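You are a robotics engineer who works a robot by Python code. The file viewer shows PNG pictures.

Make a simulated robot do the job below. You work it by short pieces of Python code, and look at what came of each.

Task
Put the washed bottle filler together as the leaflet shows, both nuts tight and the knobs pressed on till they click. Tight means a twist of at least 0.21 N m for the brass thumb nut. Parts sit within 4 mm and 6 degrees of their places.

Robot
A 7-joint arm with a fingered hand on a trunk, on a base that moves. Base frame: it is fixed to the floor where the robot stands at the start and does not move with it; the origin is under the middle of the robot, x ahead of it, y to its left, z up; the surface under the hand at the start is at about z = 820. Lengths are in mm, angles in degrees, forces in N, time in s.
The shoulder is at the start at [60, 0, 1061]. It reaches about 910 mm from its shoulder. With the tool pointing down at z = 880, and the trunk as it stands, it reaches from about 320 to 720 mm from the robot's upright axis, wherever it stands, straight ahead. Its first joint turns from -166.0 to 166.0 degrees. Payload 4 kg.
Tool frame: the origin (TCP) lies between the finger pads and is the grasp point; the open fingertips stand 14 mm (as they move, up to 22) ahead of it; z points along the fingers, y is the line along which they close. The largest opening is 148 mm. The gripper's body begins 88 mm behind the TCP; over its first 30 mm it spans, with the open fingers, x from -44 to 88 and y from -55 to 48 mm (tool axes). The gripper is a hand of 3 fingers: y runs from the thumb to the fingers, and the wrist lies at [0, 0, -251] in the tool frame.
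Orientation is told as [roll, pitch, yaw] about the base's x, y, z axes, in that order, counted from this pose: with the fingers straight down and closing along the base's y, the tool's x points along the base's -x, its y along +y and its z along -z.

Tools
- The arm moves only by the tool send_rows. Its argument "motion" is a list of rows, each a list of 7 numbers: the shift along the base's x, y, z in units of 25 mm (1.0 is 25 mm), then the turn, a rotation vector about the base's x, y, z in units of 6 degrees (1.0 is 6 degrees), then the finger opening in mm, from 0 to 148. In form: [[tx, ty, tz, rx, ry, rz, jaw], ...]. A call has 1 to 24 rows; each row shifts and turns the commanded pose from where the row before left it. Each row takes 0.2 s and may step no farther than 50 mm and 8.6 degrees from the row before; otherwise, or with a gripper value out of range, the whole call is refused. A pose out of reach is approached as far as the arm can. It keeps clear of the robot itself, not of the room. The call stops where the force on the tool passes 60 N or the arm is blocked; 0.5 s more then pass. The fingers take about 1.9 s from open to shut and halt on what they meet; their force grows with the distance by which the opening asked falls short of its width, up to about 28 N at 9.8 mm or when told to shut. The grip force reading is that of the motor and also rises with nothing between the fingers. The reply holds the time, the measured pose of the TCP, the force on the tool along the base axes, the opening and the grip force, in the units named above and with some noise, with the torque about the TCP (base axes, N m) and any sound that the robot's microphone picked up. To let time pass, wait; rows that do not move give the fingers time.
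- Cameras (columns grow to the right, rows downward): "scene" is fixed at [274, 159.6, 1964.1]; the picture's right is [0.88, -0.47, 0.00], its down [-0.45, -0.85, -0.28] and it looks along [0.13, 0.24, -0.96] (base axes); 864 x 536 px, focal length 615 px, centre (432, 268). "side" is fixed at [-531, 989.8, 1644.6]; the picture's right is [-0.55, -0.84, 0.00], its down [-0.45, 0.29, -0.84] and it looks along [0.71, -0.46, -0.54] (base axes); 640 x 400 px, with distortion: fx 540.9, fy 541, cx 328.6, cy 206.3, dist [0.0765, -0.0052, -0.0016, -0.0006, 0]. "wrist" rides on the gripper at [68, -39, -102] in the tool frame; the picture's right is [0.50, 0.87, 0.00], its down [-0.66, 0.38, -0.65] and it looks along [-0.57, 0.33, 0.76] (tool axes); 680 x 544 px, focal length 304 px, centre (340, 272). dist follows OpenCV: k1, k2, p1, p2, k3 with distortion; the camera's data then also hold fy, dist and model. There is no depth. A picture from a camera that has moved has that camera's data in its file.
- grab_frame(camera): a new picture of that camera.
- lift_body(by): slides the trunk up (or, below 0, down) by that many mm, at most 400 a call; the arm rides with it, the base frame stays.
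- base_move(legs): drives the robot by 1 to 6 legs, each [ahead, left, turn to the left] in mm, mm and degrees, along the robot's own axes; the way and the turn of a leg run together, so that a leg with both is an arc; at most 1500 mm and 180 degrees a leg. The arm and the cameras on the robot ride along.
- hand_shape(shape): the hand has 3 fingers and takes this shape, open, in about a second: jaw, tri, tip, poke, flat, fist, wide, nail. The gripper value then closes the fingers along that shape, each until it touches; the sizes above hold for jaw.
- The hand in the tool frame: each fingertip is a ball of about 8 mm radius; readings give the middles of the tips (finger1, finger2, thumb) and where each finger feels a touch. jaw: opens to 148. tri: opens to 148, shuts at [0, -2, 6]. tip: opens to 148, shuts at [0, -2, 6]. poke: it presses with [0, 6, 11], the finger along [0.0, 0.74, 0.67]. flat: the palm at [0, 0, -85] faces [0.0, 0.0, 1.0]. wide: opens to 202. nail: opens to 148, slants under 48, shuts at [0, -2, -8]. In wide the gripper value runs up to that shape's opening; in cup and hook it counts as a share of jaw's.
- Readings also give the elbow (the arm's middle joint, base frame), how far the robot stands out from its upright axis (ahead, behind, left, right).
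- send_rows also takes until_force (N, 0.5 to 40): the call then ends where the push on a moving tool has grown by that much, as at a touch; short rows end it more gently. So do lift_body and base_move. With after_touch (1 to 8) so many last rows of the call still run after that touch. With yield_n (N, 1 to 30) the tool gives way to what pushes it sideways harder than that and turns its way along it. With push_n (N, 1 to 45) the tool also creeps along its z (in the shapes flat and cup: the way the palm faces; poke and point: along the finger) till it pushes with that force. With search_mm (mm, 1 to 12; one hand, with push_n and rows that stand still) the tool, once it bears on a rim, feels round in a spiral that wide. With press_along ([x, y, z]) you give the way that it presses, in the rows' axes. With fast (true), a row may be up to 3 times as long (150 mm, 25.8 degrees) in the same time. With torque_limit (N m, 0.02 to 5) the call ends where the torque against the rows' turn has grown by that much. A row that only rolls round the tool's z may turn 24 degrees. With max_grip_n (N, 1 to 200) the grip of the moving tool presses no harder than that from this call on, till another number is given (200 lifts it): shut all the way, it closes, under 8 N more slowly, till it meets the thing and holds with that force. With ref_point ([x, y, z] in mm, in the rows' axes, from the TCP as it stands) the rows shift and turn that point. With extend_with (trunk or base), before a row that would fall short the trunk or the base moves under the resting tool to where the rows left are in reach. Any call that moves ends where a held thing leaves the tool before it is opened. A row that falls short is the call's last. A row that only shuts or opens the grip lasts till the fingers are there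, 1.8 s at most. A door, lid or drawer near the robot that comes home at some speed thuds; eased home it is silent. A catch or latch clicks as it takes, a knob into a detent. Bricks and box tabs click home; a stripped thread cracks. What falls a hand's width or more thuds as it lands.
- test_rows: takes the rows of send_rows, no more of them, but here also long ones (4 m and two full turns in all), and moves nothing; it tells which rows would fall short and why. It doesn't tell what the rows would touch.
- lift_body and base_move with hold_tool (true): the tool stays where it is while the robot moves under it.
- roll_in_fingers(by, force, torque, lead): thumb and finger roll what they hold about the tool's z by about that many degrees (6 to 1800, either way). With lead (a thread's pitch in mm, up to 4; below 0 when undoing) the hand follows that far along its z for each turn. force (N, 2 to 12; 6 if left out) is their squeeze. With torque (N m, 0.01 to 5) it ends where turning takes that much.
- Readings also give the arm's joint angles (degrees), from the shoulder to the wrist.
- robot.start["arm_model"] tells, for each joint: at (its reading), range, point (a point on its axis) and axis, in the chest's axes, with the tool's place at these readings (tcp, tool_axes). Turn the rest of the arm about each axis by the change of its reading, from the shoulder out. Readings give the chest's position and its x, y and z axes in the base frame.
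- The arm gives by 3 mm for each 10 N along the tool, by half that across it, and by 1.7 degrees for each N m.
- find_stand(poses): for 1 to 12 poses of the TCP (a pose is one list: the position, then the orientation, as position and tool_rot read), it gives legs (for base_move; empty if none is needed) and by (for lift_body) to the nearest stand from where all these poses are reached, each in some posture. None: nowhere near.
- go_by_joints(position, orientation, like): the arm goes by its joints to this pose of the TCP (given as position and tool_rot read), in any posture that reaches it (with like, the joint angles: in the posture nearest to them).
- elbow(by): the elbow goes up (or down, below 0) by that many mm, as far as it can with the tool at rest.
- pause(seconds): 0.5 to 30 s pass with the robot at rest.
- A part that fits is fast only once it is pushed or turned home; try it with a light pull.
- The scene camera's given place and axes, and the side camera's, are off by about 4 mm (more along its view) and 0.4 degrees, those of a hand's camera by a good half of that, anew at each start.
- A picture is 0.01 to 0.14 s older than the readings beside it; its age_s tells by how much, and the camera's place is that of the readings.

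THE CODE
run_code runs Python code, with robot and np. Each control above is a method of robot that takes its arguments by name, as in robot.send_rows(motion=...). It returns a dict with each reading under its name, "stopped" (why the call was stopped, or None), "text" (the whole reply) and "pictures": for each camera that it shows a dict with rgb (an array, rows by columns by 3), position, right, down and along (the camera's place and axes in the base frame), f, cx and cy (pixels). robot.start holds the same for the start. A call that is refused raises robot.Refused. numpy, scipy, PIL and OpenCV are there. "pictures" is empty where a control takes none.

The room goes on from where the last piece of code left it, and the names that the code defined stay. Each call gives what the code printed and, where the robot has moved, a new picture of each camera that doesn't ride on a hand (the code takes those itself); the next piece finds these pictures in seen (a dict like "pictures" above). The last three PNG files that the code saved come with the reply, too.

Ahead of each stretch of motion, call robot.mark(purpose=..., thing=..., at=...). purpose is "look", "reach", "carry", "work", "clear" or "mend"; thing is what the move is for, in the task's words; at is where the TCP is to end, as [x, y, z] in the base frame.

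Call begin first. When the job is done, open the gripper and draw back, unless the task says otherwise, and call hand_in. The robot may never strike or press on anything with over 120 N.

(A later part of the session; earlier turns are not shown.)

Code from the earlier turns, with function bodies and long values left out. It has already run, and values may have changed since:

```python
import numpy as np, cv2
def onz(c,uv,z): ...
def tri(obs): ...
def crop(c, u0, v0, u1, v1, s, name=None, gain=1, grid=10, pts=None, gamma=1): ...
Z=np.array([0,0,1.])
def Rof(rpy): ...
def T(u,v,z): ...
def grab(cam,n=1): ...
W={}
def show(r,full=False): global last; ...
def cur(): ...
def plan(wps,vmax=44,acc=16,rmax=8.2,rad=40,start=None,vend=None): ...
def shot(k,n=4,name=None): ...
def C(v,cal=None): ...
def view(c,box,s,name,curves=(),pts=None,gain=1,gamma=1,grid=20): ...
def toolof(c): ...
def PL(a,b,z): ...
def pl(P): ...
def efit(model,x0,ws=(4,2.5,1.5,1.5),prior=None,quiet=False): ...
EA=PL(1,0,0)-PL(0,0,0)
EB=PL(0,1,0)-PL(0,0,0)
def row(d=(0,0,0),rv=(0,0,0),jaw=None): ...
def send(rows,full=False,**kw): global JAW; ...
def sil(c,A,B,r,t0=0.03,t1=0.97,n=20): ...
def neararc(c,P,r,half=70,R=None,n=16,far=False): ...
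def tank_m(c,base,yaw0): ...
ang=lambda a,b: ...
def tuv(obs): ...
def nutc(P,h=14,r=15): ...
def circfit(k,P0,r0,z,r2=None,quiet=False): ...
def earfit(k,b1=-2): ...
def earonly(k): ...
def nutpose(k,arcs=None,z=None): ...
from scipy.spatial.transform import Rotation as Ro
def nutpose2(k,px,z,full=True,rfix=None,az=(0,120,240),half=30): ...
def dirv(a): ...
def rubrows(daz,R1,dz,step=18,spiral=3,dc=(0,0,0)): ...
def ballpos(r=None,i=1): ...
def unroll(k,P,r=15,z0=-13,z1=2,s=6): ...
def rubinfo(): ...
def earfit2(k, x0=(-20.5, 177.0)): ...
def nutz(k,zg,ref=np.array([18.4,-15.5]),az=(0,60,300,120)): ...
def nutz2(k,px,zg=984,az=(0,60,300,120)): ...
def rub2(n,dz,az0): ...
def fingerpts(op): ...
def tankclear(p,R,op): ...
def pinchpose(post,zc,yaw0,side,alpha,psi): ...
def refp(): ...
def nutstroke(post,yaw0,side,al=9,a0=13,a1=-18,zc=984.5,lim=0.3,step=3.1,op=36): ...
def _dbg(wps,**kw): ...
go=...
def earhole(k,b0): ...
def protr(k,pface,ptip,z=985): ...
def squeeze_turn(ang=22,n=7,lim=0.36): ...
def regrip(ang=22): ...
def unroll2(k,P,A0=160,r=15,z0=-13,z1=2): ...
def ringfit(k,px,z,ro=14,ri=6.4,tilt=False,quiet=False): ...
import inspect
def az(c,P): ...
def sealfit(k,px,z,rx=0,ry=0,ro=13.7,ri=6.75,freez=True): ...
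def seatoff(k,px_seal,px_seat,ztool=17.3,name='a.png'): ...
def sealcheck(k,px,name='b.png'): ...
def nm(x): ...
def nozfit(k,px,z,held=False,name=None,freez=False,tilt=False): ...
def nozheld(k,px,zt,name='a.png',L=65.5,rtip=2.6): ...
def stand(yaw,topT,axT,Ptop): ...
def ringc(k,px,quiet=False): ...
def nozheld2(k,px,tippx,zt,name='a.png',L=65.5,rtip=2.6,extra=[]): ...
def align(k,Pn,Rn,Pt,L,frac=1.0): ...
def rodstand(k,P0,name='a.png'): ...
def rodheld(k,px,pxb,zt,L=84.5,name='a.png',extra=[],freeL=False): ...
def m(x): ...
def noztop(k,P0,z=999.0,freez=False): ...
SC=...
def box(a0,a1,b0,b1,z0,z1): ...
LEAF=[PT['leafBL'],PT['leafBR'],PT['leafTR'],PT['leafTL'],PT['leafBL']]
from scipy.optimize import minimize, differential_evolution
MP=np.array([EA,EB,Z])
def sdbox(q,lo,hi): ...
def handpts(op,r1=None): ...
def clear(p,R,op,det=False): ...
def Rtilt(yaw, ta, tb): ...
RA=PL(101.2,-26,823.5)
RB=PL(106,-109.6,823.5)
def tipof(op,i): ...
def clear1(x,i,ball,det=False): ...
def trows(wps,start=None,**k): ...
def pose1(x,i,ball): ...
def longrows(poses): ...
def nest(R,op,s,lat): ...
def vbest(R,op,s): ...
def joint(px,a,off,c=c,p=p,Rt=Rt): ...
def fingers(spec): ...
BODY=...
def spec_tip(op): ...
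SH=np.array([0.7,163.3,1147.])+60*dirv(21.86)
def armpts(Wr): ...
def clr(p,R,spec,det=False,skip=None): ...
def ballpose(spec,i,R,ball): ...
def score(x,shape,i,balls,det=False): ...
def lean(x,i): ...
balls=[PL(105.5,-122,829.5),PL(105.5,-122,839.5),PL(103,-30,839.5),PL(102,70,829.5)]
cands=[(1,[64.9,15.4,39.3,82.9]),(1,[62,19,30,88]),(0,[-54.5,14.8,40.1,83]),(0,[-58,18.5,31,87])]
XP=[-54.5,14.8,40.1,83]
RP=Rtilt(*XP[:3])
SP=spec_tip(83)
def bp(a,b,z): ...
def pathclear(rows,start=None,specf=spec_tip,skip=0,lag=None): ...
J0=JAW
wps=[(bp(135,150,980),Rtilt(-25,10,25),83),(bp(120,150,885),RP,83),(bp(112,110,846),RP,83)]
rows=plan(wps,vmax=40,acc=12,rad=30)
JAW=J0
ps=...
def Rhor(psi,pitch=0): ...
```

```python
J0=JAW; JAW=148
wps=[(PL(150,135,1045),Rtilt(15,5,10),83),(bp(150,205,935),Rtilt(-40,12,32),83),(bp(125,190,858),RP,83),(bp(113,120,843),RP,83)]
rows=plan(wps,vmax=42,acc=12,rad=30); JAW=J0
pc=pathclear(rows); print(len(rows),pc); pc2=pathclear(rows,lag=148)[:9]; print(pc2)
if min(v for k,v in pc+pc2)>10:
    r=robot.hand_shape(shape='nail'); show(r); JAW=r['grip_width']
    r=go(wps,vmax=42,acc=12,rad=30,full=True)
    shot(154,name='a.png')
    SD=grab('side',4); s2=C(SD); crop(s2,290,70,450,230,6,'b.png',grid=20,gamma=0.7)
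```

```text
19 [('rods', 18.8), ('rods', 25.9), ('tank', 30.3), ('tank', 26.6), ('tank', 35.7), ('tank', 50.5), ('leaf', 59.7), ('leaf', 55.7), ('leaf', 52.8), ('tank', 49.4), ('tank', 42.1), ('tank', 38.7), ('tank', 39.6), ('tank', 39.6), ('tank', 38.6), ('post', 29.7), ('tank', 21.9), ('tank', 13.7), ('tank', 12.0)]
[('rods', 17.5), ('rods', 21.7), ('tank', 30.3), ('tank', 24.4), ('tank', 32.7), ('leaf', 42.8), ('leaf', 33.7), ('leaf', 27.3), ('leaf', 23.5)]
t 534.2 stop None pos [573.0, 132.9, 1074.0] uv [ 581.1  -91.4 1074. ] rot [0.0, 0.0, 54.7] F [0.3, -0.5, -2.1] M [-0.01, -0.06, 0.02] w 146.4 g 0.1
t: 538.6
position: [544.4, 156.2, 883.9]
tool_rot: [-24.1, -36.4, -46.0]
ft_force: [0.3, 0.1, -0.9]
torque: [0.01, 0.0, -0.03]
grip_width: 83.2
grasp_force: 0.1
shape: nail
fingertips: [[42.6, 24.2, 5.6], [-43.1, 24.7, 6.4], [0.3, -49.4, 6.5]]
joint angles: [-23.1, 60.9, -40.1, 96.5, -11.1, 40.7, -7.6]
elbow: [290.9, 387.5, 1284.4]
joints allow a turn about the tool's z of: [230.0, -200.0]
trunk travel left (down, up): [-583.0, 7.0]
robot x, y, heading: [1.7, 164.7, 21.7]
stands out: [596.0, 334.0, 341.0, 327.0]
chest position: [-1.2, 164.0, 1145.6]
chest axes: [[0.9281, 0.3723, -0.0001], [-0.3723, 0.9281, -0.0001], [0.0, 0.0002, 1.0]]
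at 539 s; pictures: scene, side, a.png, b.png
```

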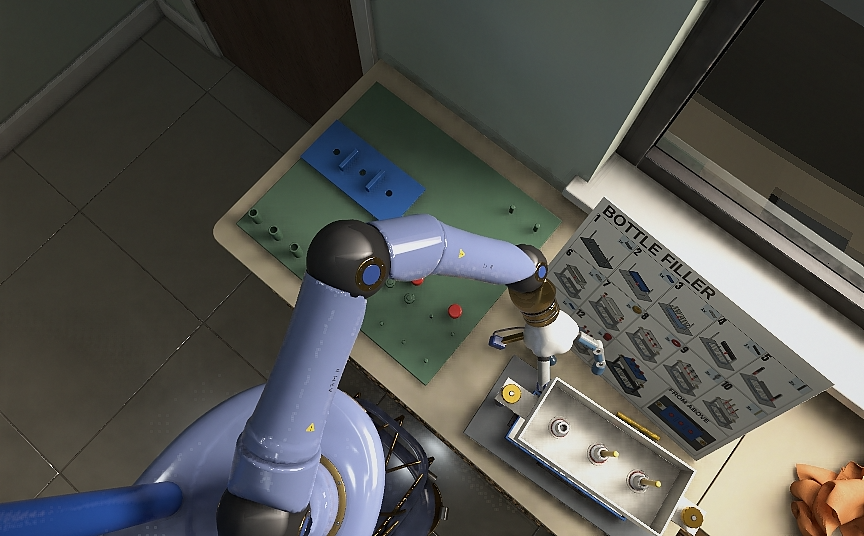

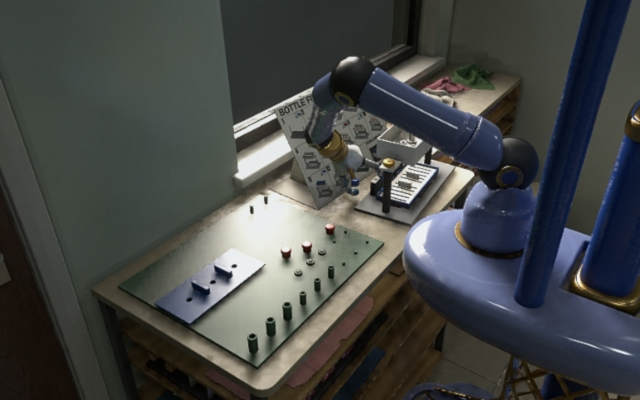

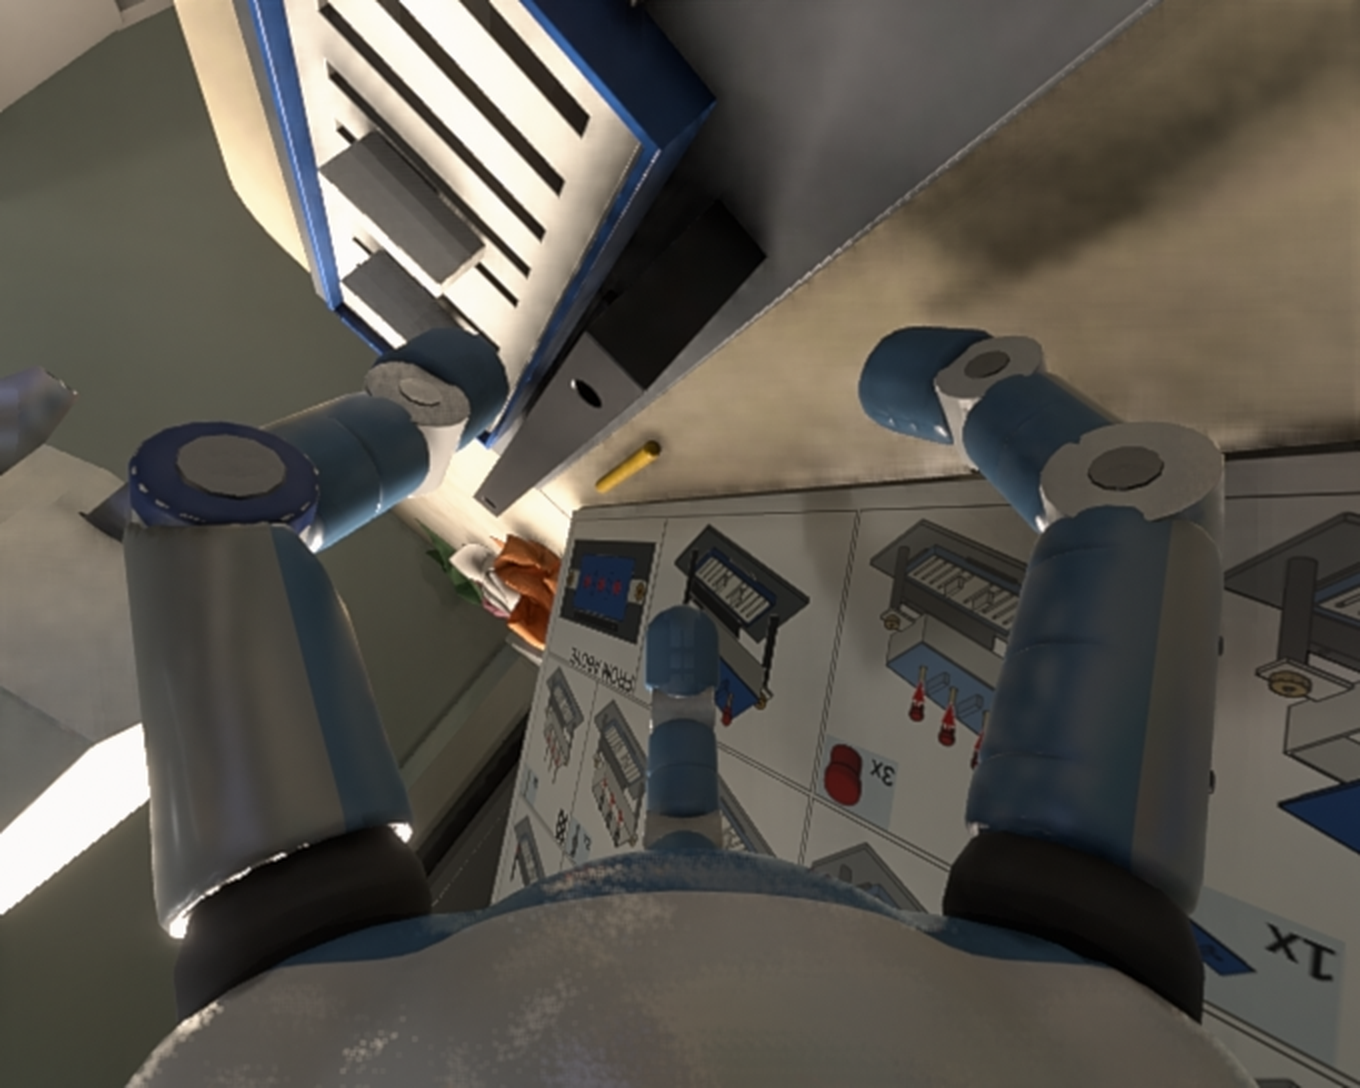

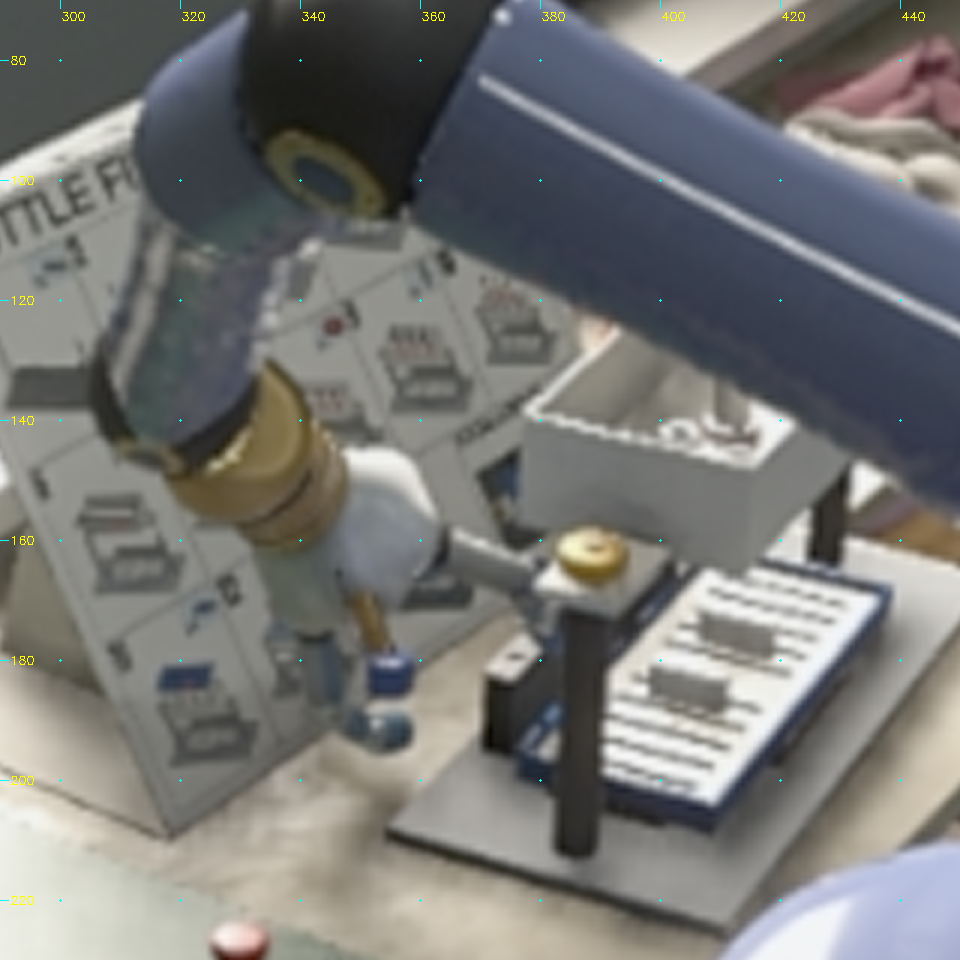

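```python
c=C(154); p,Rt=toolof(W[154]); print(p,cur()[0])
F=fingers(SP); F[:,2]+=3.3
def sph(c,P,r):
    d=P-c['position']; d/=np.linalg.norm(d); e1=np.cross(d,Z); e1/=np.linalg.norm(e1); e2=np.cross(d,e1); t=np.linspace(0,2*np.pi,30); return P+r*(np.outer(np.cos(t),e1)+np.outer(np.sin(t),e2))
fc=[sph(c,p+Rt@F[j,:3],F[j,3]) for j in (0,7,15,24,31,39,48,55,63)]
cv_=box(-84,84,-184,184,819.5,824.5)+box(61,77.5,-110,101,824.5,868)+box(-53,56.5,-120,120,964,1018)+[LEAF,[RA,RB]]+fc
view(c,(0,80,680,420),2,'a.png',cv_,gamma=0.8,grid=40)
view(c,(230,170,370,290),8,'b.png',cv_,gamma=0.8)
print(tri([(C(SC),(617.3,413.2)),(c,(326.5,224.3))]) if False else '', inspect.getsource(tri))
```

```text
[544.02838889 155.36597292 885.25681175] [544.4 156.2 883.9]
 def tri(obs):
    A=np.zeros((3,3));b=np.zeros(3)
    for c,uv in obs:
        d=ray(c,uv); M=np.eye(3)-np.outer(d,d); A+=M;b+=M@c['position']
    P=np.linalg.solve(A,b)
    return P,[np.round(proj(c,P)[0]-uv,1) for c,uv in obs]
at 539 s; pictures: a.png, b.png
```

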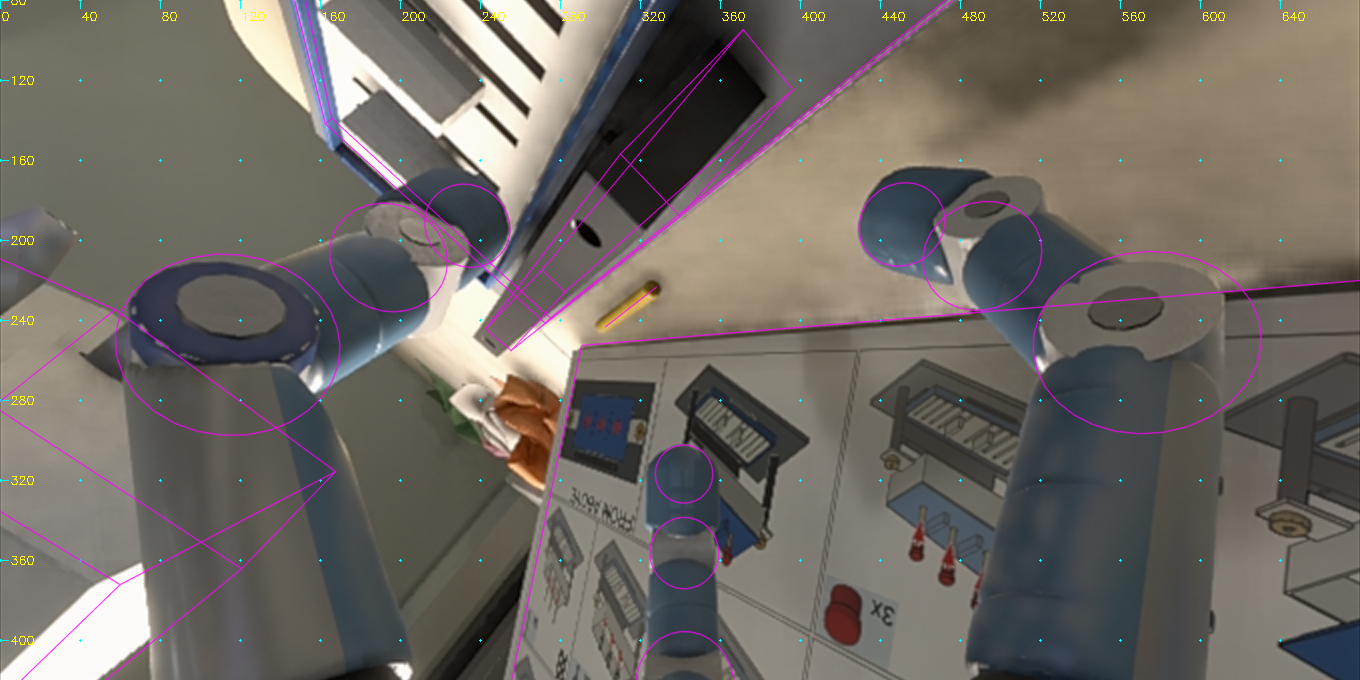

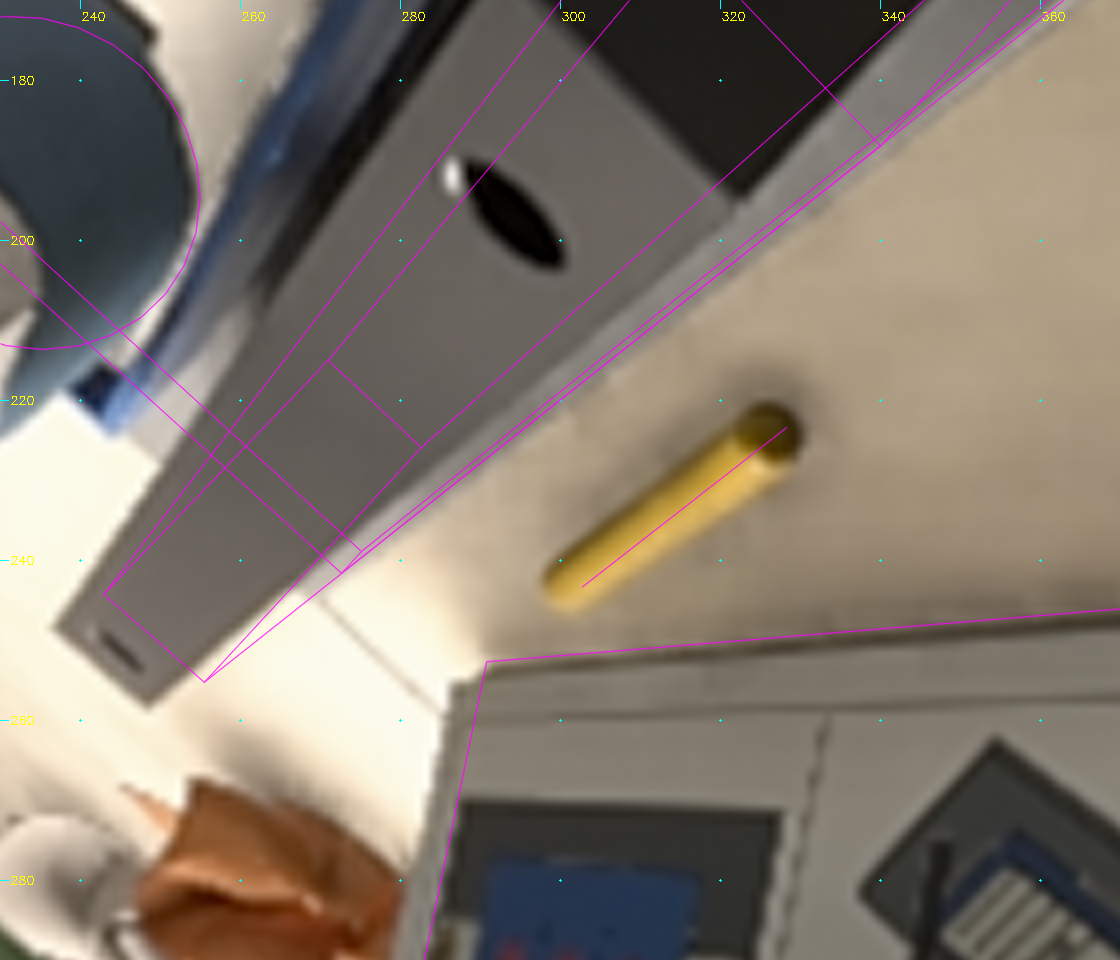

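```python
def ballnow(k=None):
    p,Rt=toolof(W[k]) if k else cur(); return pl(p+Rt@np.array([42.8,24.5,9.3]))
print(ballnow(),ballnow(154))
b0=ballnow(); d=PL(113,-70,843)-PL(*b0); n=14
print(pathclear([row(d/n,jaw=83)]*n))
r=send([row(d/n)]*n,until_force=4,full=True)
shot(155); c=C(155); print(ballnow(),ballnow(155)); view(c,(0,0,680,440),2,'a.png',box(-84,84,-184,184,819.5,824.5)+box(61,77.5,-110,101,824.5,868)+[LEAF,[RA,RB]],gamma=0.8,grid=40)
```

```text
[109.66 121.01 843.62] [108.92 120.45 844.98]
[('tank', 8.8), ('tank', 8.9), ('tank', 9.0), ('tank', 9.2), ('tank', 9.3), ('tank', 9.5), ('tank', 9.6), ('tank', 9.7), ('tank', 9.9), ('tank', 10.0), ('tank', 10.2), ('tank', 10.3), ('tank', 10.5), ('tank', 10.7)]
t: 546.7
position: [634.8, -12.4, 883.9]
tool_rot: [-24.1, -36.4, -46.0]
ft_force: [0.1, -0.4, -0.6]
torque: [0.05, -0.02, 0.01]
grip_width: 83.2
grasp_force: 0.0
shape: nail
fingertips: [[42.6, 24.2, 5.6], [-43.1, 24.7, 6.4], [0.3, -49.4, 6.5]]
joint angles: [3.3, 67.4, -37.3, 76.0, -13.7, 39.1, -22.2]
elbow: [368.5, 269.0, 1247.2]
joints allow a turn about the tool's z of: [240.0, -170.0]
trunk travel left (down, up): [-583.0, 7.0]
robot x, y, heading: [1.7, 164.7, 21.7]
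stands out: [615.0, 334.0, 341.0, 446.0]
chest position: [-1.1, 163.8, 1145.7]
chest axes: [[0.9281, 0.3723, -0.0001], [-0.3723, 0.9281, 0.0], [0.0001, 0.0, 1.0]]
[113.66 -70.25 843.62] [112.14 -70.92 843.91]
at 547 s; pictures: scene, side, a.png
```

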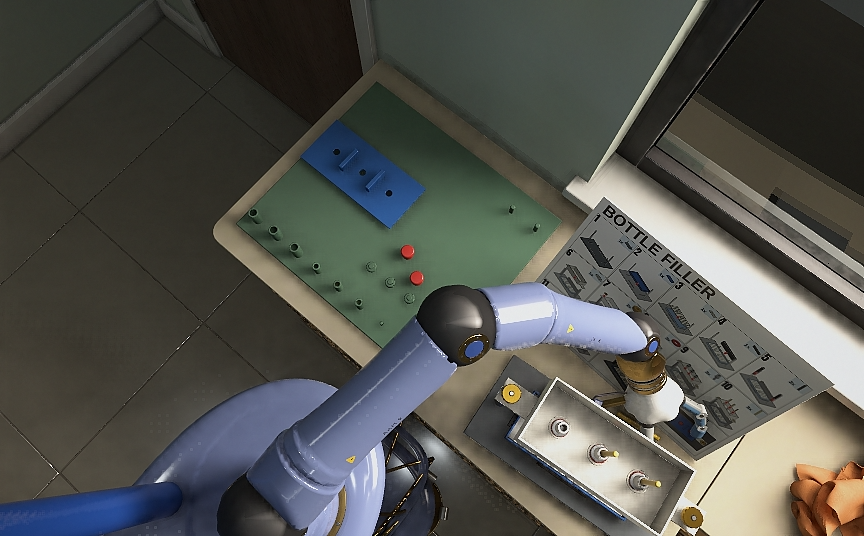

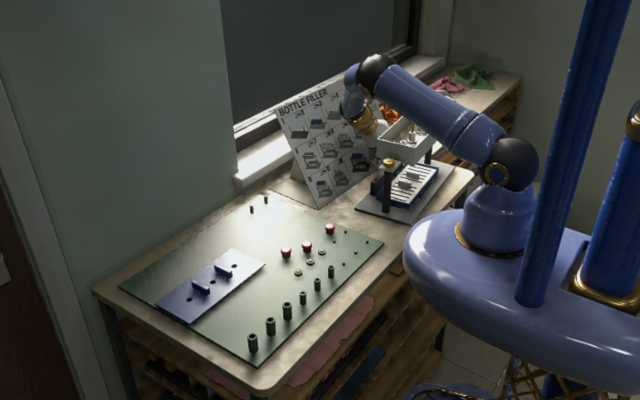

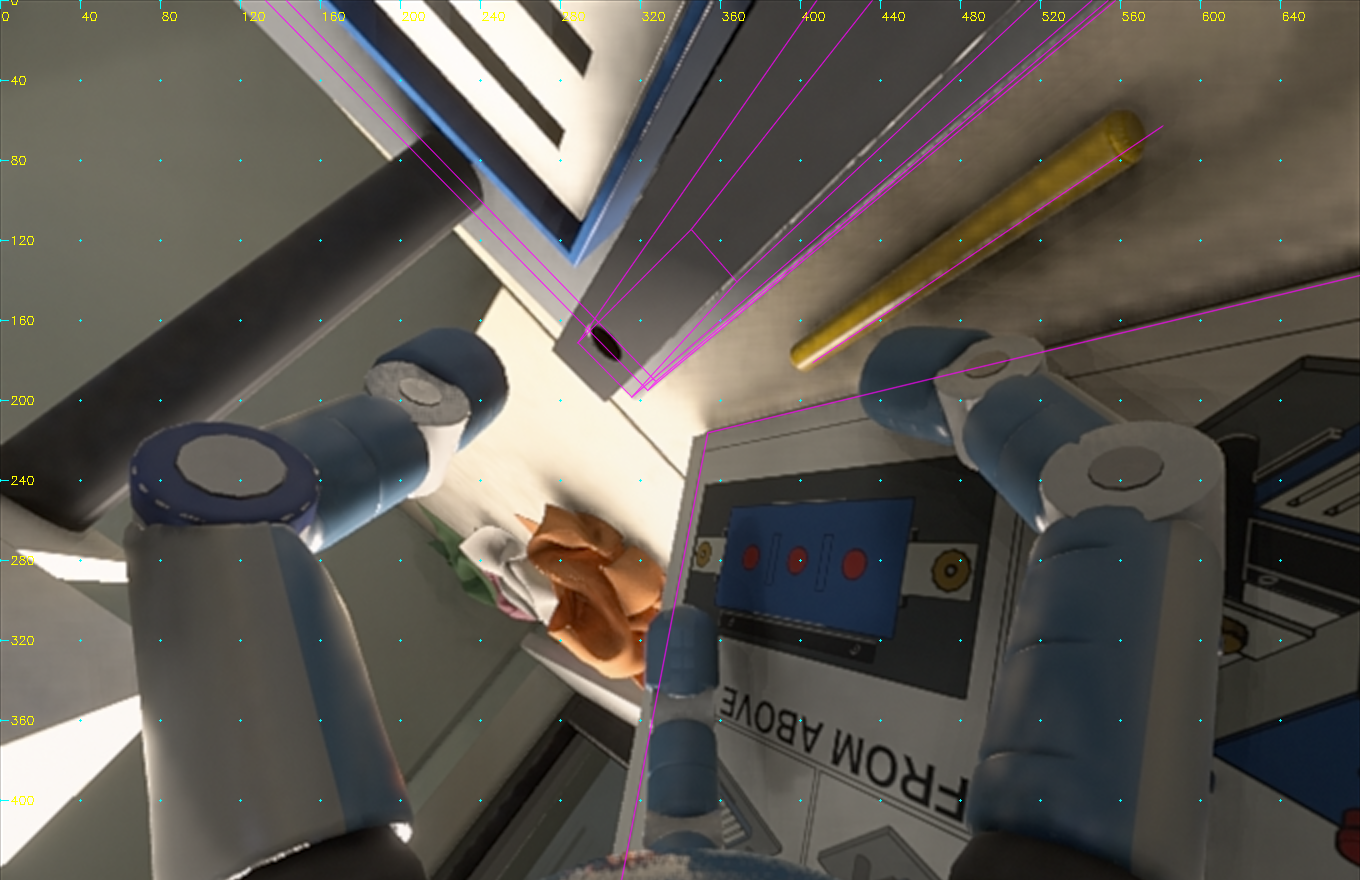

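```python
c=C(155); p,Rt=toolof(W[155])
def rodlie(k,pxA,pxB,z=823.5,freez=False,name=None,box_=None,vis=(0.05,0.95)):
    c=C(k); A=onz(c,pxA,z); B=onz(c,pxB,z); M=(A+B)/2; th=np.arctan2((A-B)[1],(A-B)[0])
    def ends(x):
        e=np.array([np.cos(x[3]),np.sin(x[3]),0]); return x[:3]+e*42.5,x[:3]-e*42.5,e
    def m(x):
        A,B,e=ends(x); R=np.array([np.cross(Z,e),Z,e]).T
        out=sil(c,A,B,4,*vis,24)
        for P,sg in ((A,1),(B,-1)):
            Q=P-e*sg*1.5; facing=(c['position']-P)@(e*sg)>0
            out.append(neararc(c,Q,4,60,R,10,far=True) if facing else neararc(c,Q,4,60,R,10))
        return out
    x=efit(m,[*M,th],ws=(4,3,2,1.5,1),prior=[20,20,4 if freez else .01,1]); A,B,e=ends(x)
    if name: view(c,box_,min(1300/(box_[2]-box_[0]),8),name,[q[1][0] for q in m(x)],gamma=0.7)
    print('A',pl(A),'B',pl(B)); return A,B
A_,B_=rodlie(155,(565,68),(399,178),freez=True,name='a.png',box_=(370,30,600,240))
A_,B_=rodlie(155,(565,68),(399,178))
for off in (7,9): print(joint((493.5,182),30,off,c,p,Rt),joint((562.5,234),30,off,c,p,Rt))
H=np.vstack([fingers(SP),BODY]); H[:,2]+=3.3
for j in (0,7,15,48,55,63,78): print(j,pl(bp(101,-138,831)+RP@H[j,:3]))
```

```text
fit [621.35  11.41 822.64   2.09] inl 59/68 med 0.21
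A [ 99.69 -28.34 822.64] B [ 103.49 -113.26  822.64]
fit [620.97  11.64 823.5    2.09] inl 55/68 med 0.17
A [ 99.45 -27.98 823.5 ] B [ 103.27 -112.89  823.5 ]
[ 61.3 -10.8] [ 65.  -44.3]
[ 60.6 -13.9] [ 64.2 -46.3]
0 [ 101. -138.  831.]
7 [ 107.9  -119.81  840.26]
15 [117.28 -94.92 856.52]
48 [  40.64 -173.11  880.75]
55 [  37.79 -160.6   898.05]
63 [  36.8  -141.73  922.86]
78 [ 57.38 -40.   920.66]
at 547 s; pictures: a.png
```

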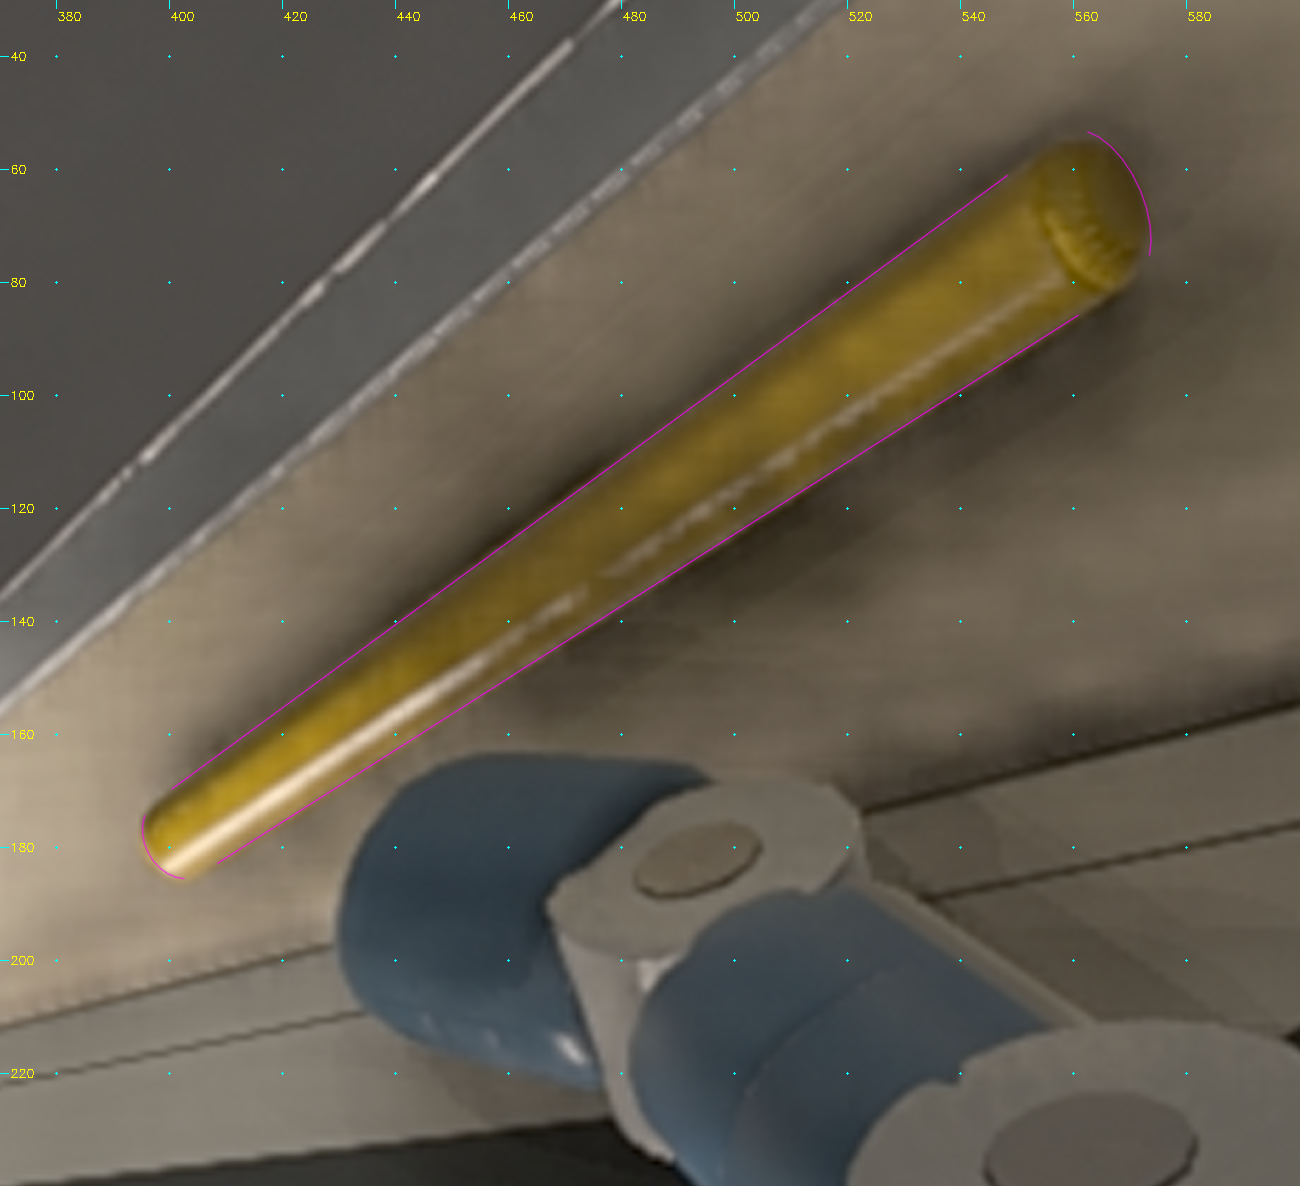

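```python
b0=ballnow(155); d=PL(114,-72,836)-PL(*b0)
r=send([row(d*0.6),row(d*0.4),row((0,0,-2.5)),row((0,0,-1.5)),row((0,0,-1.5)),row((0,0,-1.5)),row((0,0,-1.5)),row((0,0,1.3))],until_force=2,after_touch=1,full=True)
shot(156); print(ballnow(),ballnow(156)); crop(C(156),340,20,640,260,4,'a.png',grid=20,gamma=0.7)
```

```text
t: 549.1
position: [639.6, -11.3, 870.4]
tool_rot: [-24.1, -36.4, -46.0]
ft_force: [-1.0, 0.3, 0.4]
torque: [-0.02, -0.01, -0.03]
grip_width: 83.1
grasp_force: 0.1
shape: nail
fingertips: [[42.6, 24.2, 5.6], [-43.1, 24.7, 6.4], [0.3, -49.4, 6.5]]
touch: [-, -, [2.1, -43.7, 9.2]]
joint angles: [3.7, 69.3, -36.9, 74.5, -13.5, 39.0, -21.5]
elbow: [369.4, 266.5, 1237.1]
joints allow a turn about the tool's z of: [240.0, -180.0]
a touch in row 7; it went on from row 8
trunk travel left (down, up): [-581.0, 9.0]
robot x, y, heading: [1.7, 164.7, 21.7]
stands out: [617.0, 334.0, 341.0, 446.0]
chest position: [-1.1, 163.8, 1145.7]
chest axes: [[0.9281, 0.3723, -0.0001], [-0.3723, 0.9281, 0.0], [0.0001, 0.0, 1.0]]
[118.44 -71.45 830.12] [115.78 -71.22 829.98]
at 549 s; pictures: scene, side, a.png
```

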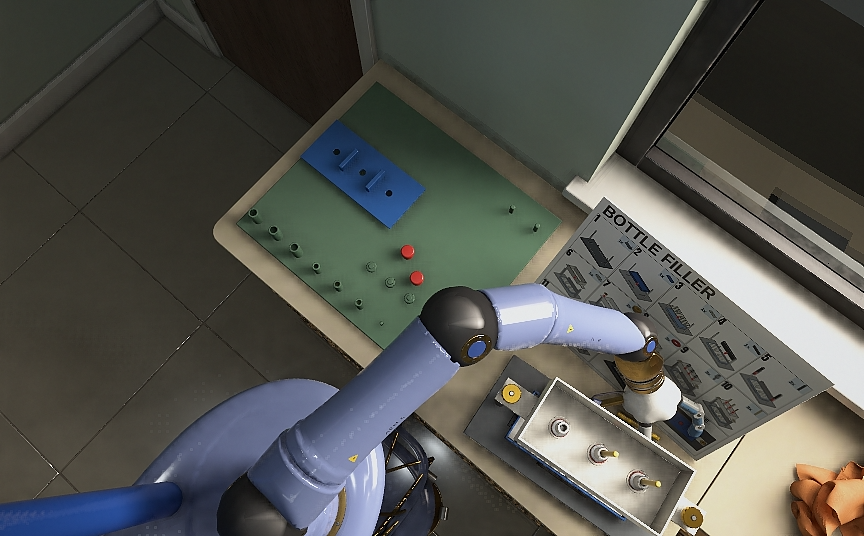

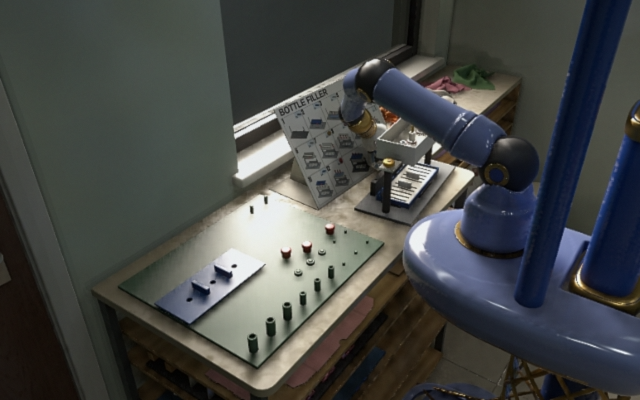

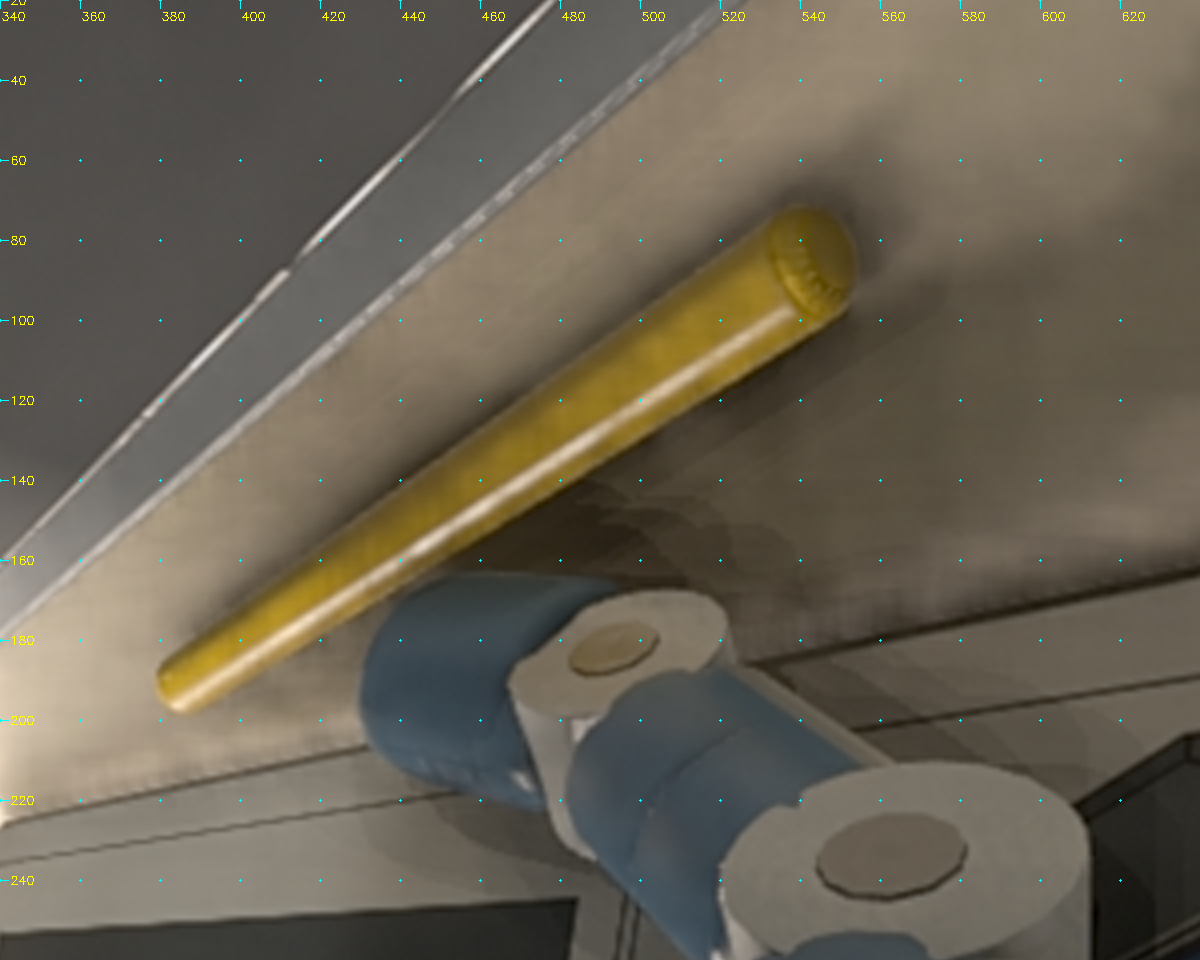

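```python
A_,B_=rodlie(156,(547,86),(384,191))
r=send([row(-EA*2.5+Z*0.3)]+[row(-EA*2.5)]*4+[row(-EA*1.5)]*3,until_force=2.5,full=True)
shot(157); print(ballnow(),ballnow(157)); crop(C(157),340,20,640,260,4,'a.png',grid=20,gamma=0.7)
```

```text
fit [621.71  12.39 823.5    2.08] inl 51/68 med 0.07
A [100.67 -27.63 823.5 ] B [ 104.06 -112.56  823.5 ]
t: 551.0
position: [624.5, -18.6, 870.8]
tool_rot: [-24.0, -36.5, -46.0]
ft_force: [-0.3, 0.2, -0.2]
torque: [0.0, -0.04, -0.02]
grip_width: 83.1
grasp_force: 0.1
shape: nail
fingertips: [[42.6, 24.2, 5.6], [-43.1, 24.7, 6.4], [0.3, -49.4, 6.5]]
joint angles: [3.0, 67.8, -37.7, 79.2, -14.1, 35.8, -21.2]
elbow: [367.8, 269.1, 1248.4]
joints allow a turn about the tool's z of: [240.0, -180.0]
trunk travel left (down, up): [-581.0, 9.0]
robot x, y, heading: [1.7, 164.7, 21.7]
stands out: [600.0, 334.0, 341.0, 448.0]
chest position: [-1.1, 163.8, 1145.7]
chest axes: [[0.9281, 0.3723, -0.0001], [-0.3723, 0.9281, 0.0], [0.0, 0.0, 1.0]]
[101.72 -71.14 830.5 ] [ 99.86 -72.18 831.9 ]
at 551 s; pictures: scene, side, a.png
```

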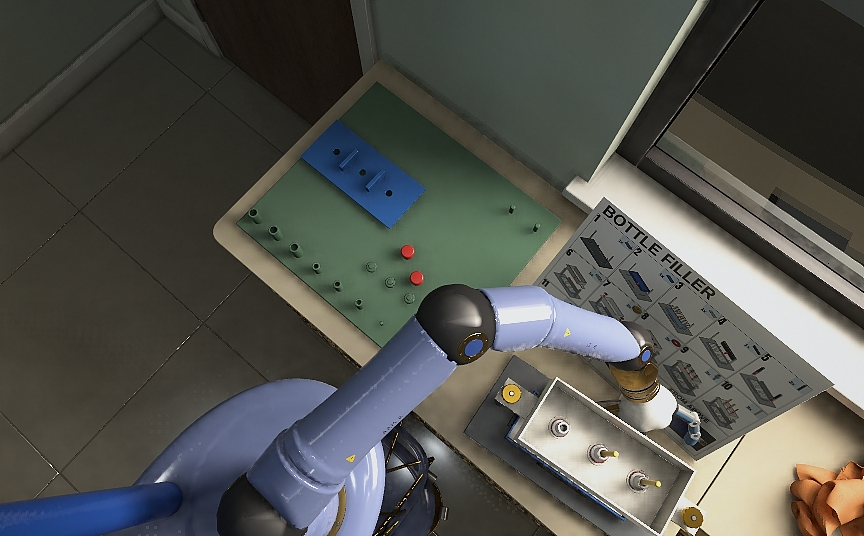

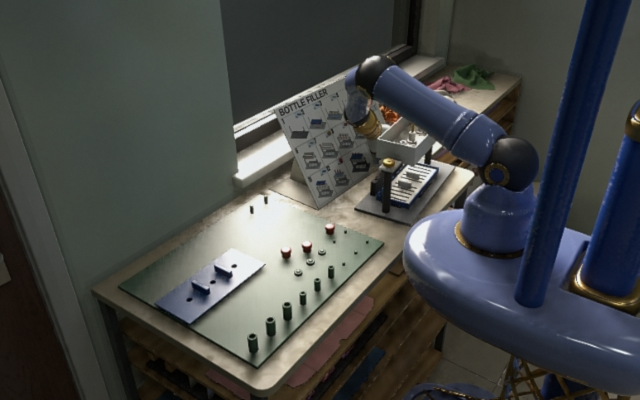

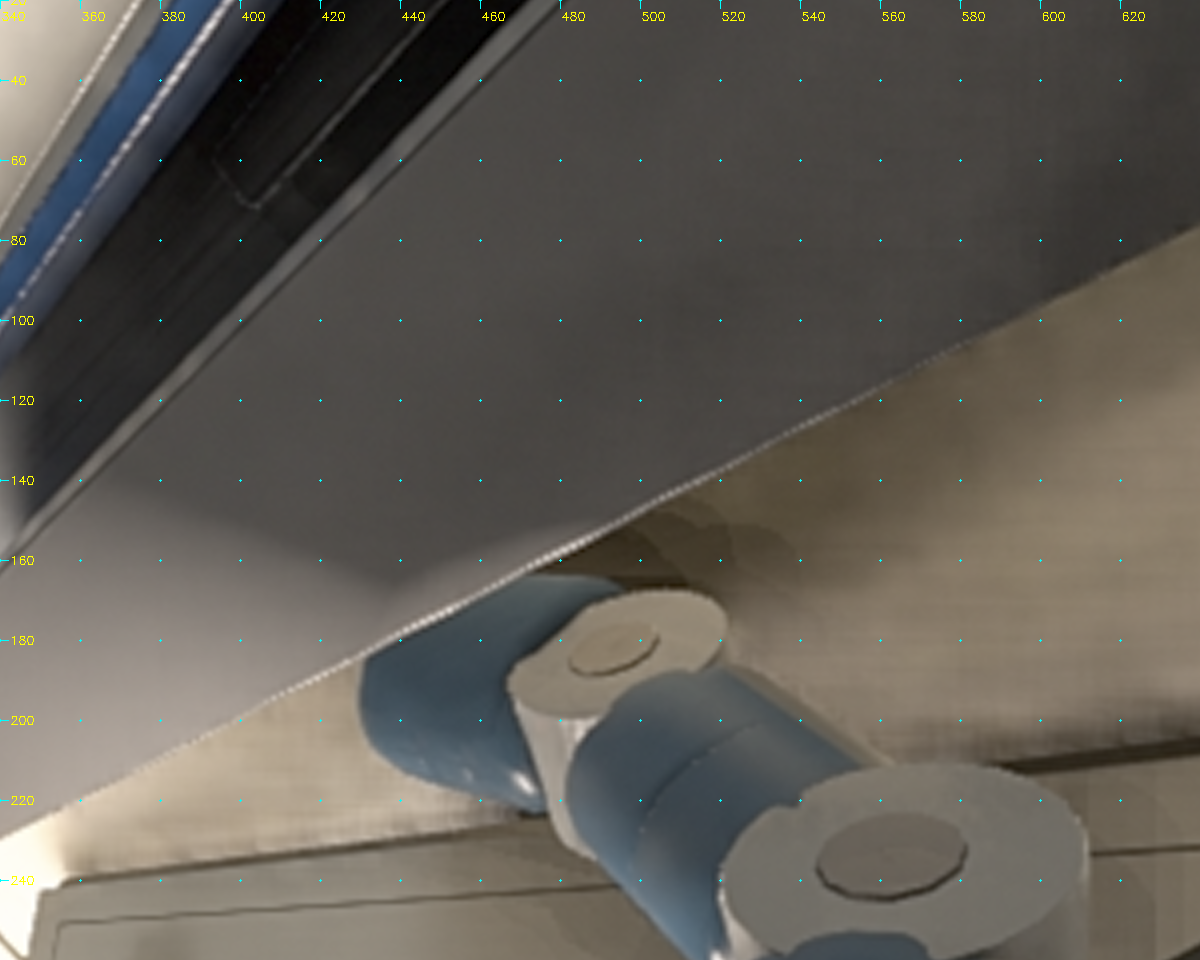

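```python
print([(b,clr(bp(94,b,831),RP,SP,True,0)) for b in (-135,0,125)])
b0=(ballnow()+ballnow(157))/2; print(b0)
d1=EA*1.5-EB*(135+b0[1]); d2=EA*(94-b0[0]-1.5)
r=send([row(EA*1.5-EB*6)]+[row(-EB*(135+b0[1]-6)/6)]*6+[row(d2/2)]*2,until_force=2.5)
print(ballnow())
if not r['stopped']:
    r=send([row(EB*5)]*4+[row(EB*10)]*16,until_force=3)
    print(ballnow())
shot(158,name='a.png')
SD=grab('side',4); s2=C(SD); crop(s2,320,120,430,230,9,'b.png',grid=20,gamma=0.7)
```

```text
[(-135, {'bar': 15.4, 'tank': 6.1, 'leaf': 18.3, 'plate': 3.9, 'rods': 25.7, 'post': 115.0, 'tray': 29.4, 'table': 13.4}), (0, {'bar': 8.5, 'tank': 6.1, 'leaf': 34.7, 'plate': 3.9, 'rods': 13.5, 'post': 36.8, 'tray': 10.8, 'table': 13.4}), (125, {'bar': 21.1, 'tank': 20.7, 'leaf': 50.1, 'plate': 3.9, 'rods': 38.5, 'post': 23.4, 'tray': 10.8, 'table': 13.4})]
[100.79 -71.66 831.2 ]
t 554.4 stop None pos [646.6, -79.1, 871.3] uv [ 569.9 -315.6  871.3] rot [-24.1, -36.4, -45.9] F [0.4, -0.1, 0.1] M [0.05, -0.01, 0.01] w 83.1 g 0.0
    {"joints allow a turn about the tool's z of": [240.0, -170.0]}
[  93.85 -135.02  831.02]
t 561.9 stop None pos [564.5, 81.2, 869.4] uv [ 553.8 -136.2  869.4] rot [-24.0, -36.6, -46.0] F [0.1, -0.6, -0.4] M [0.02, -0.03, 0.02] w 82.6 g 0.1
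    {"joints allow a turn about the tool's z of": [240.0, -190.0]}
[ 93.58  44.96 829.06]
at 562 s; pictures: scene, side, a.png, b.png
```

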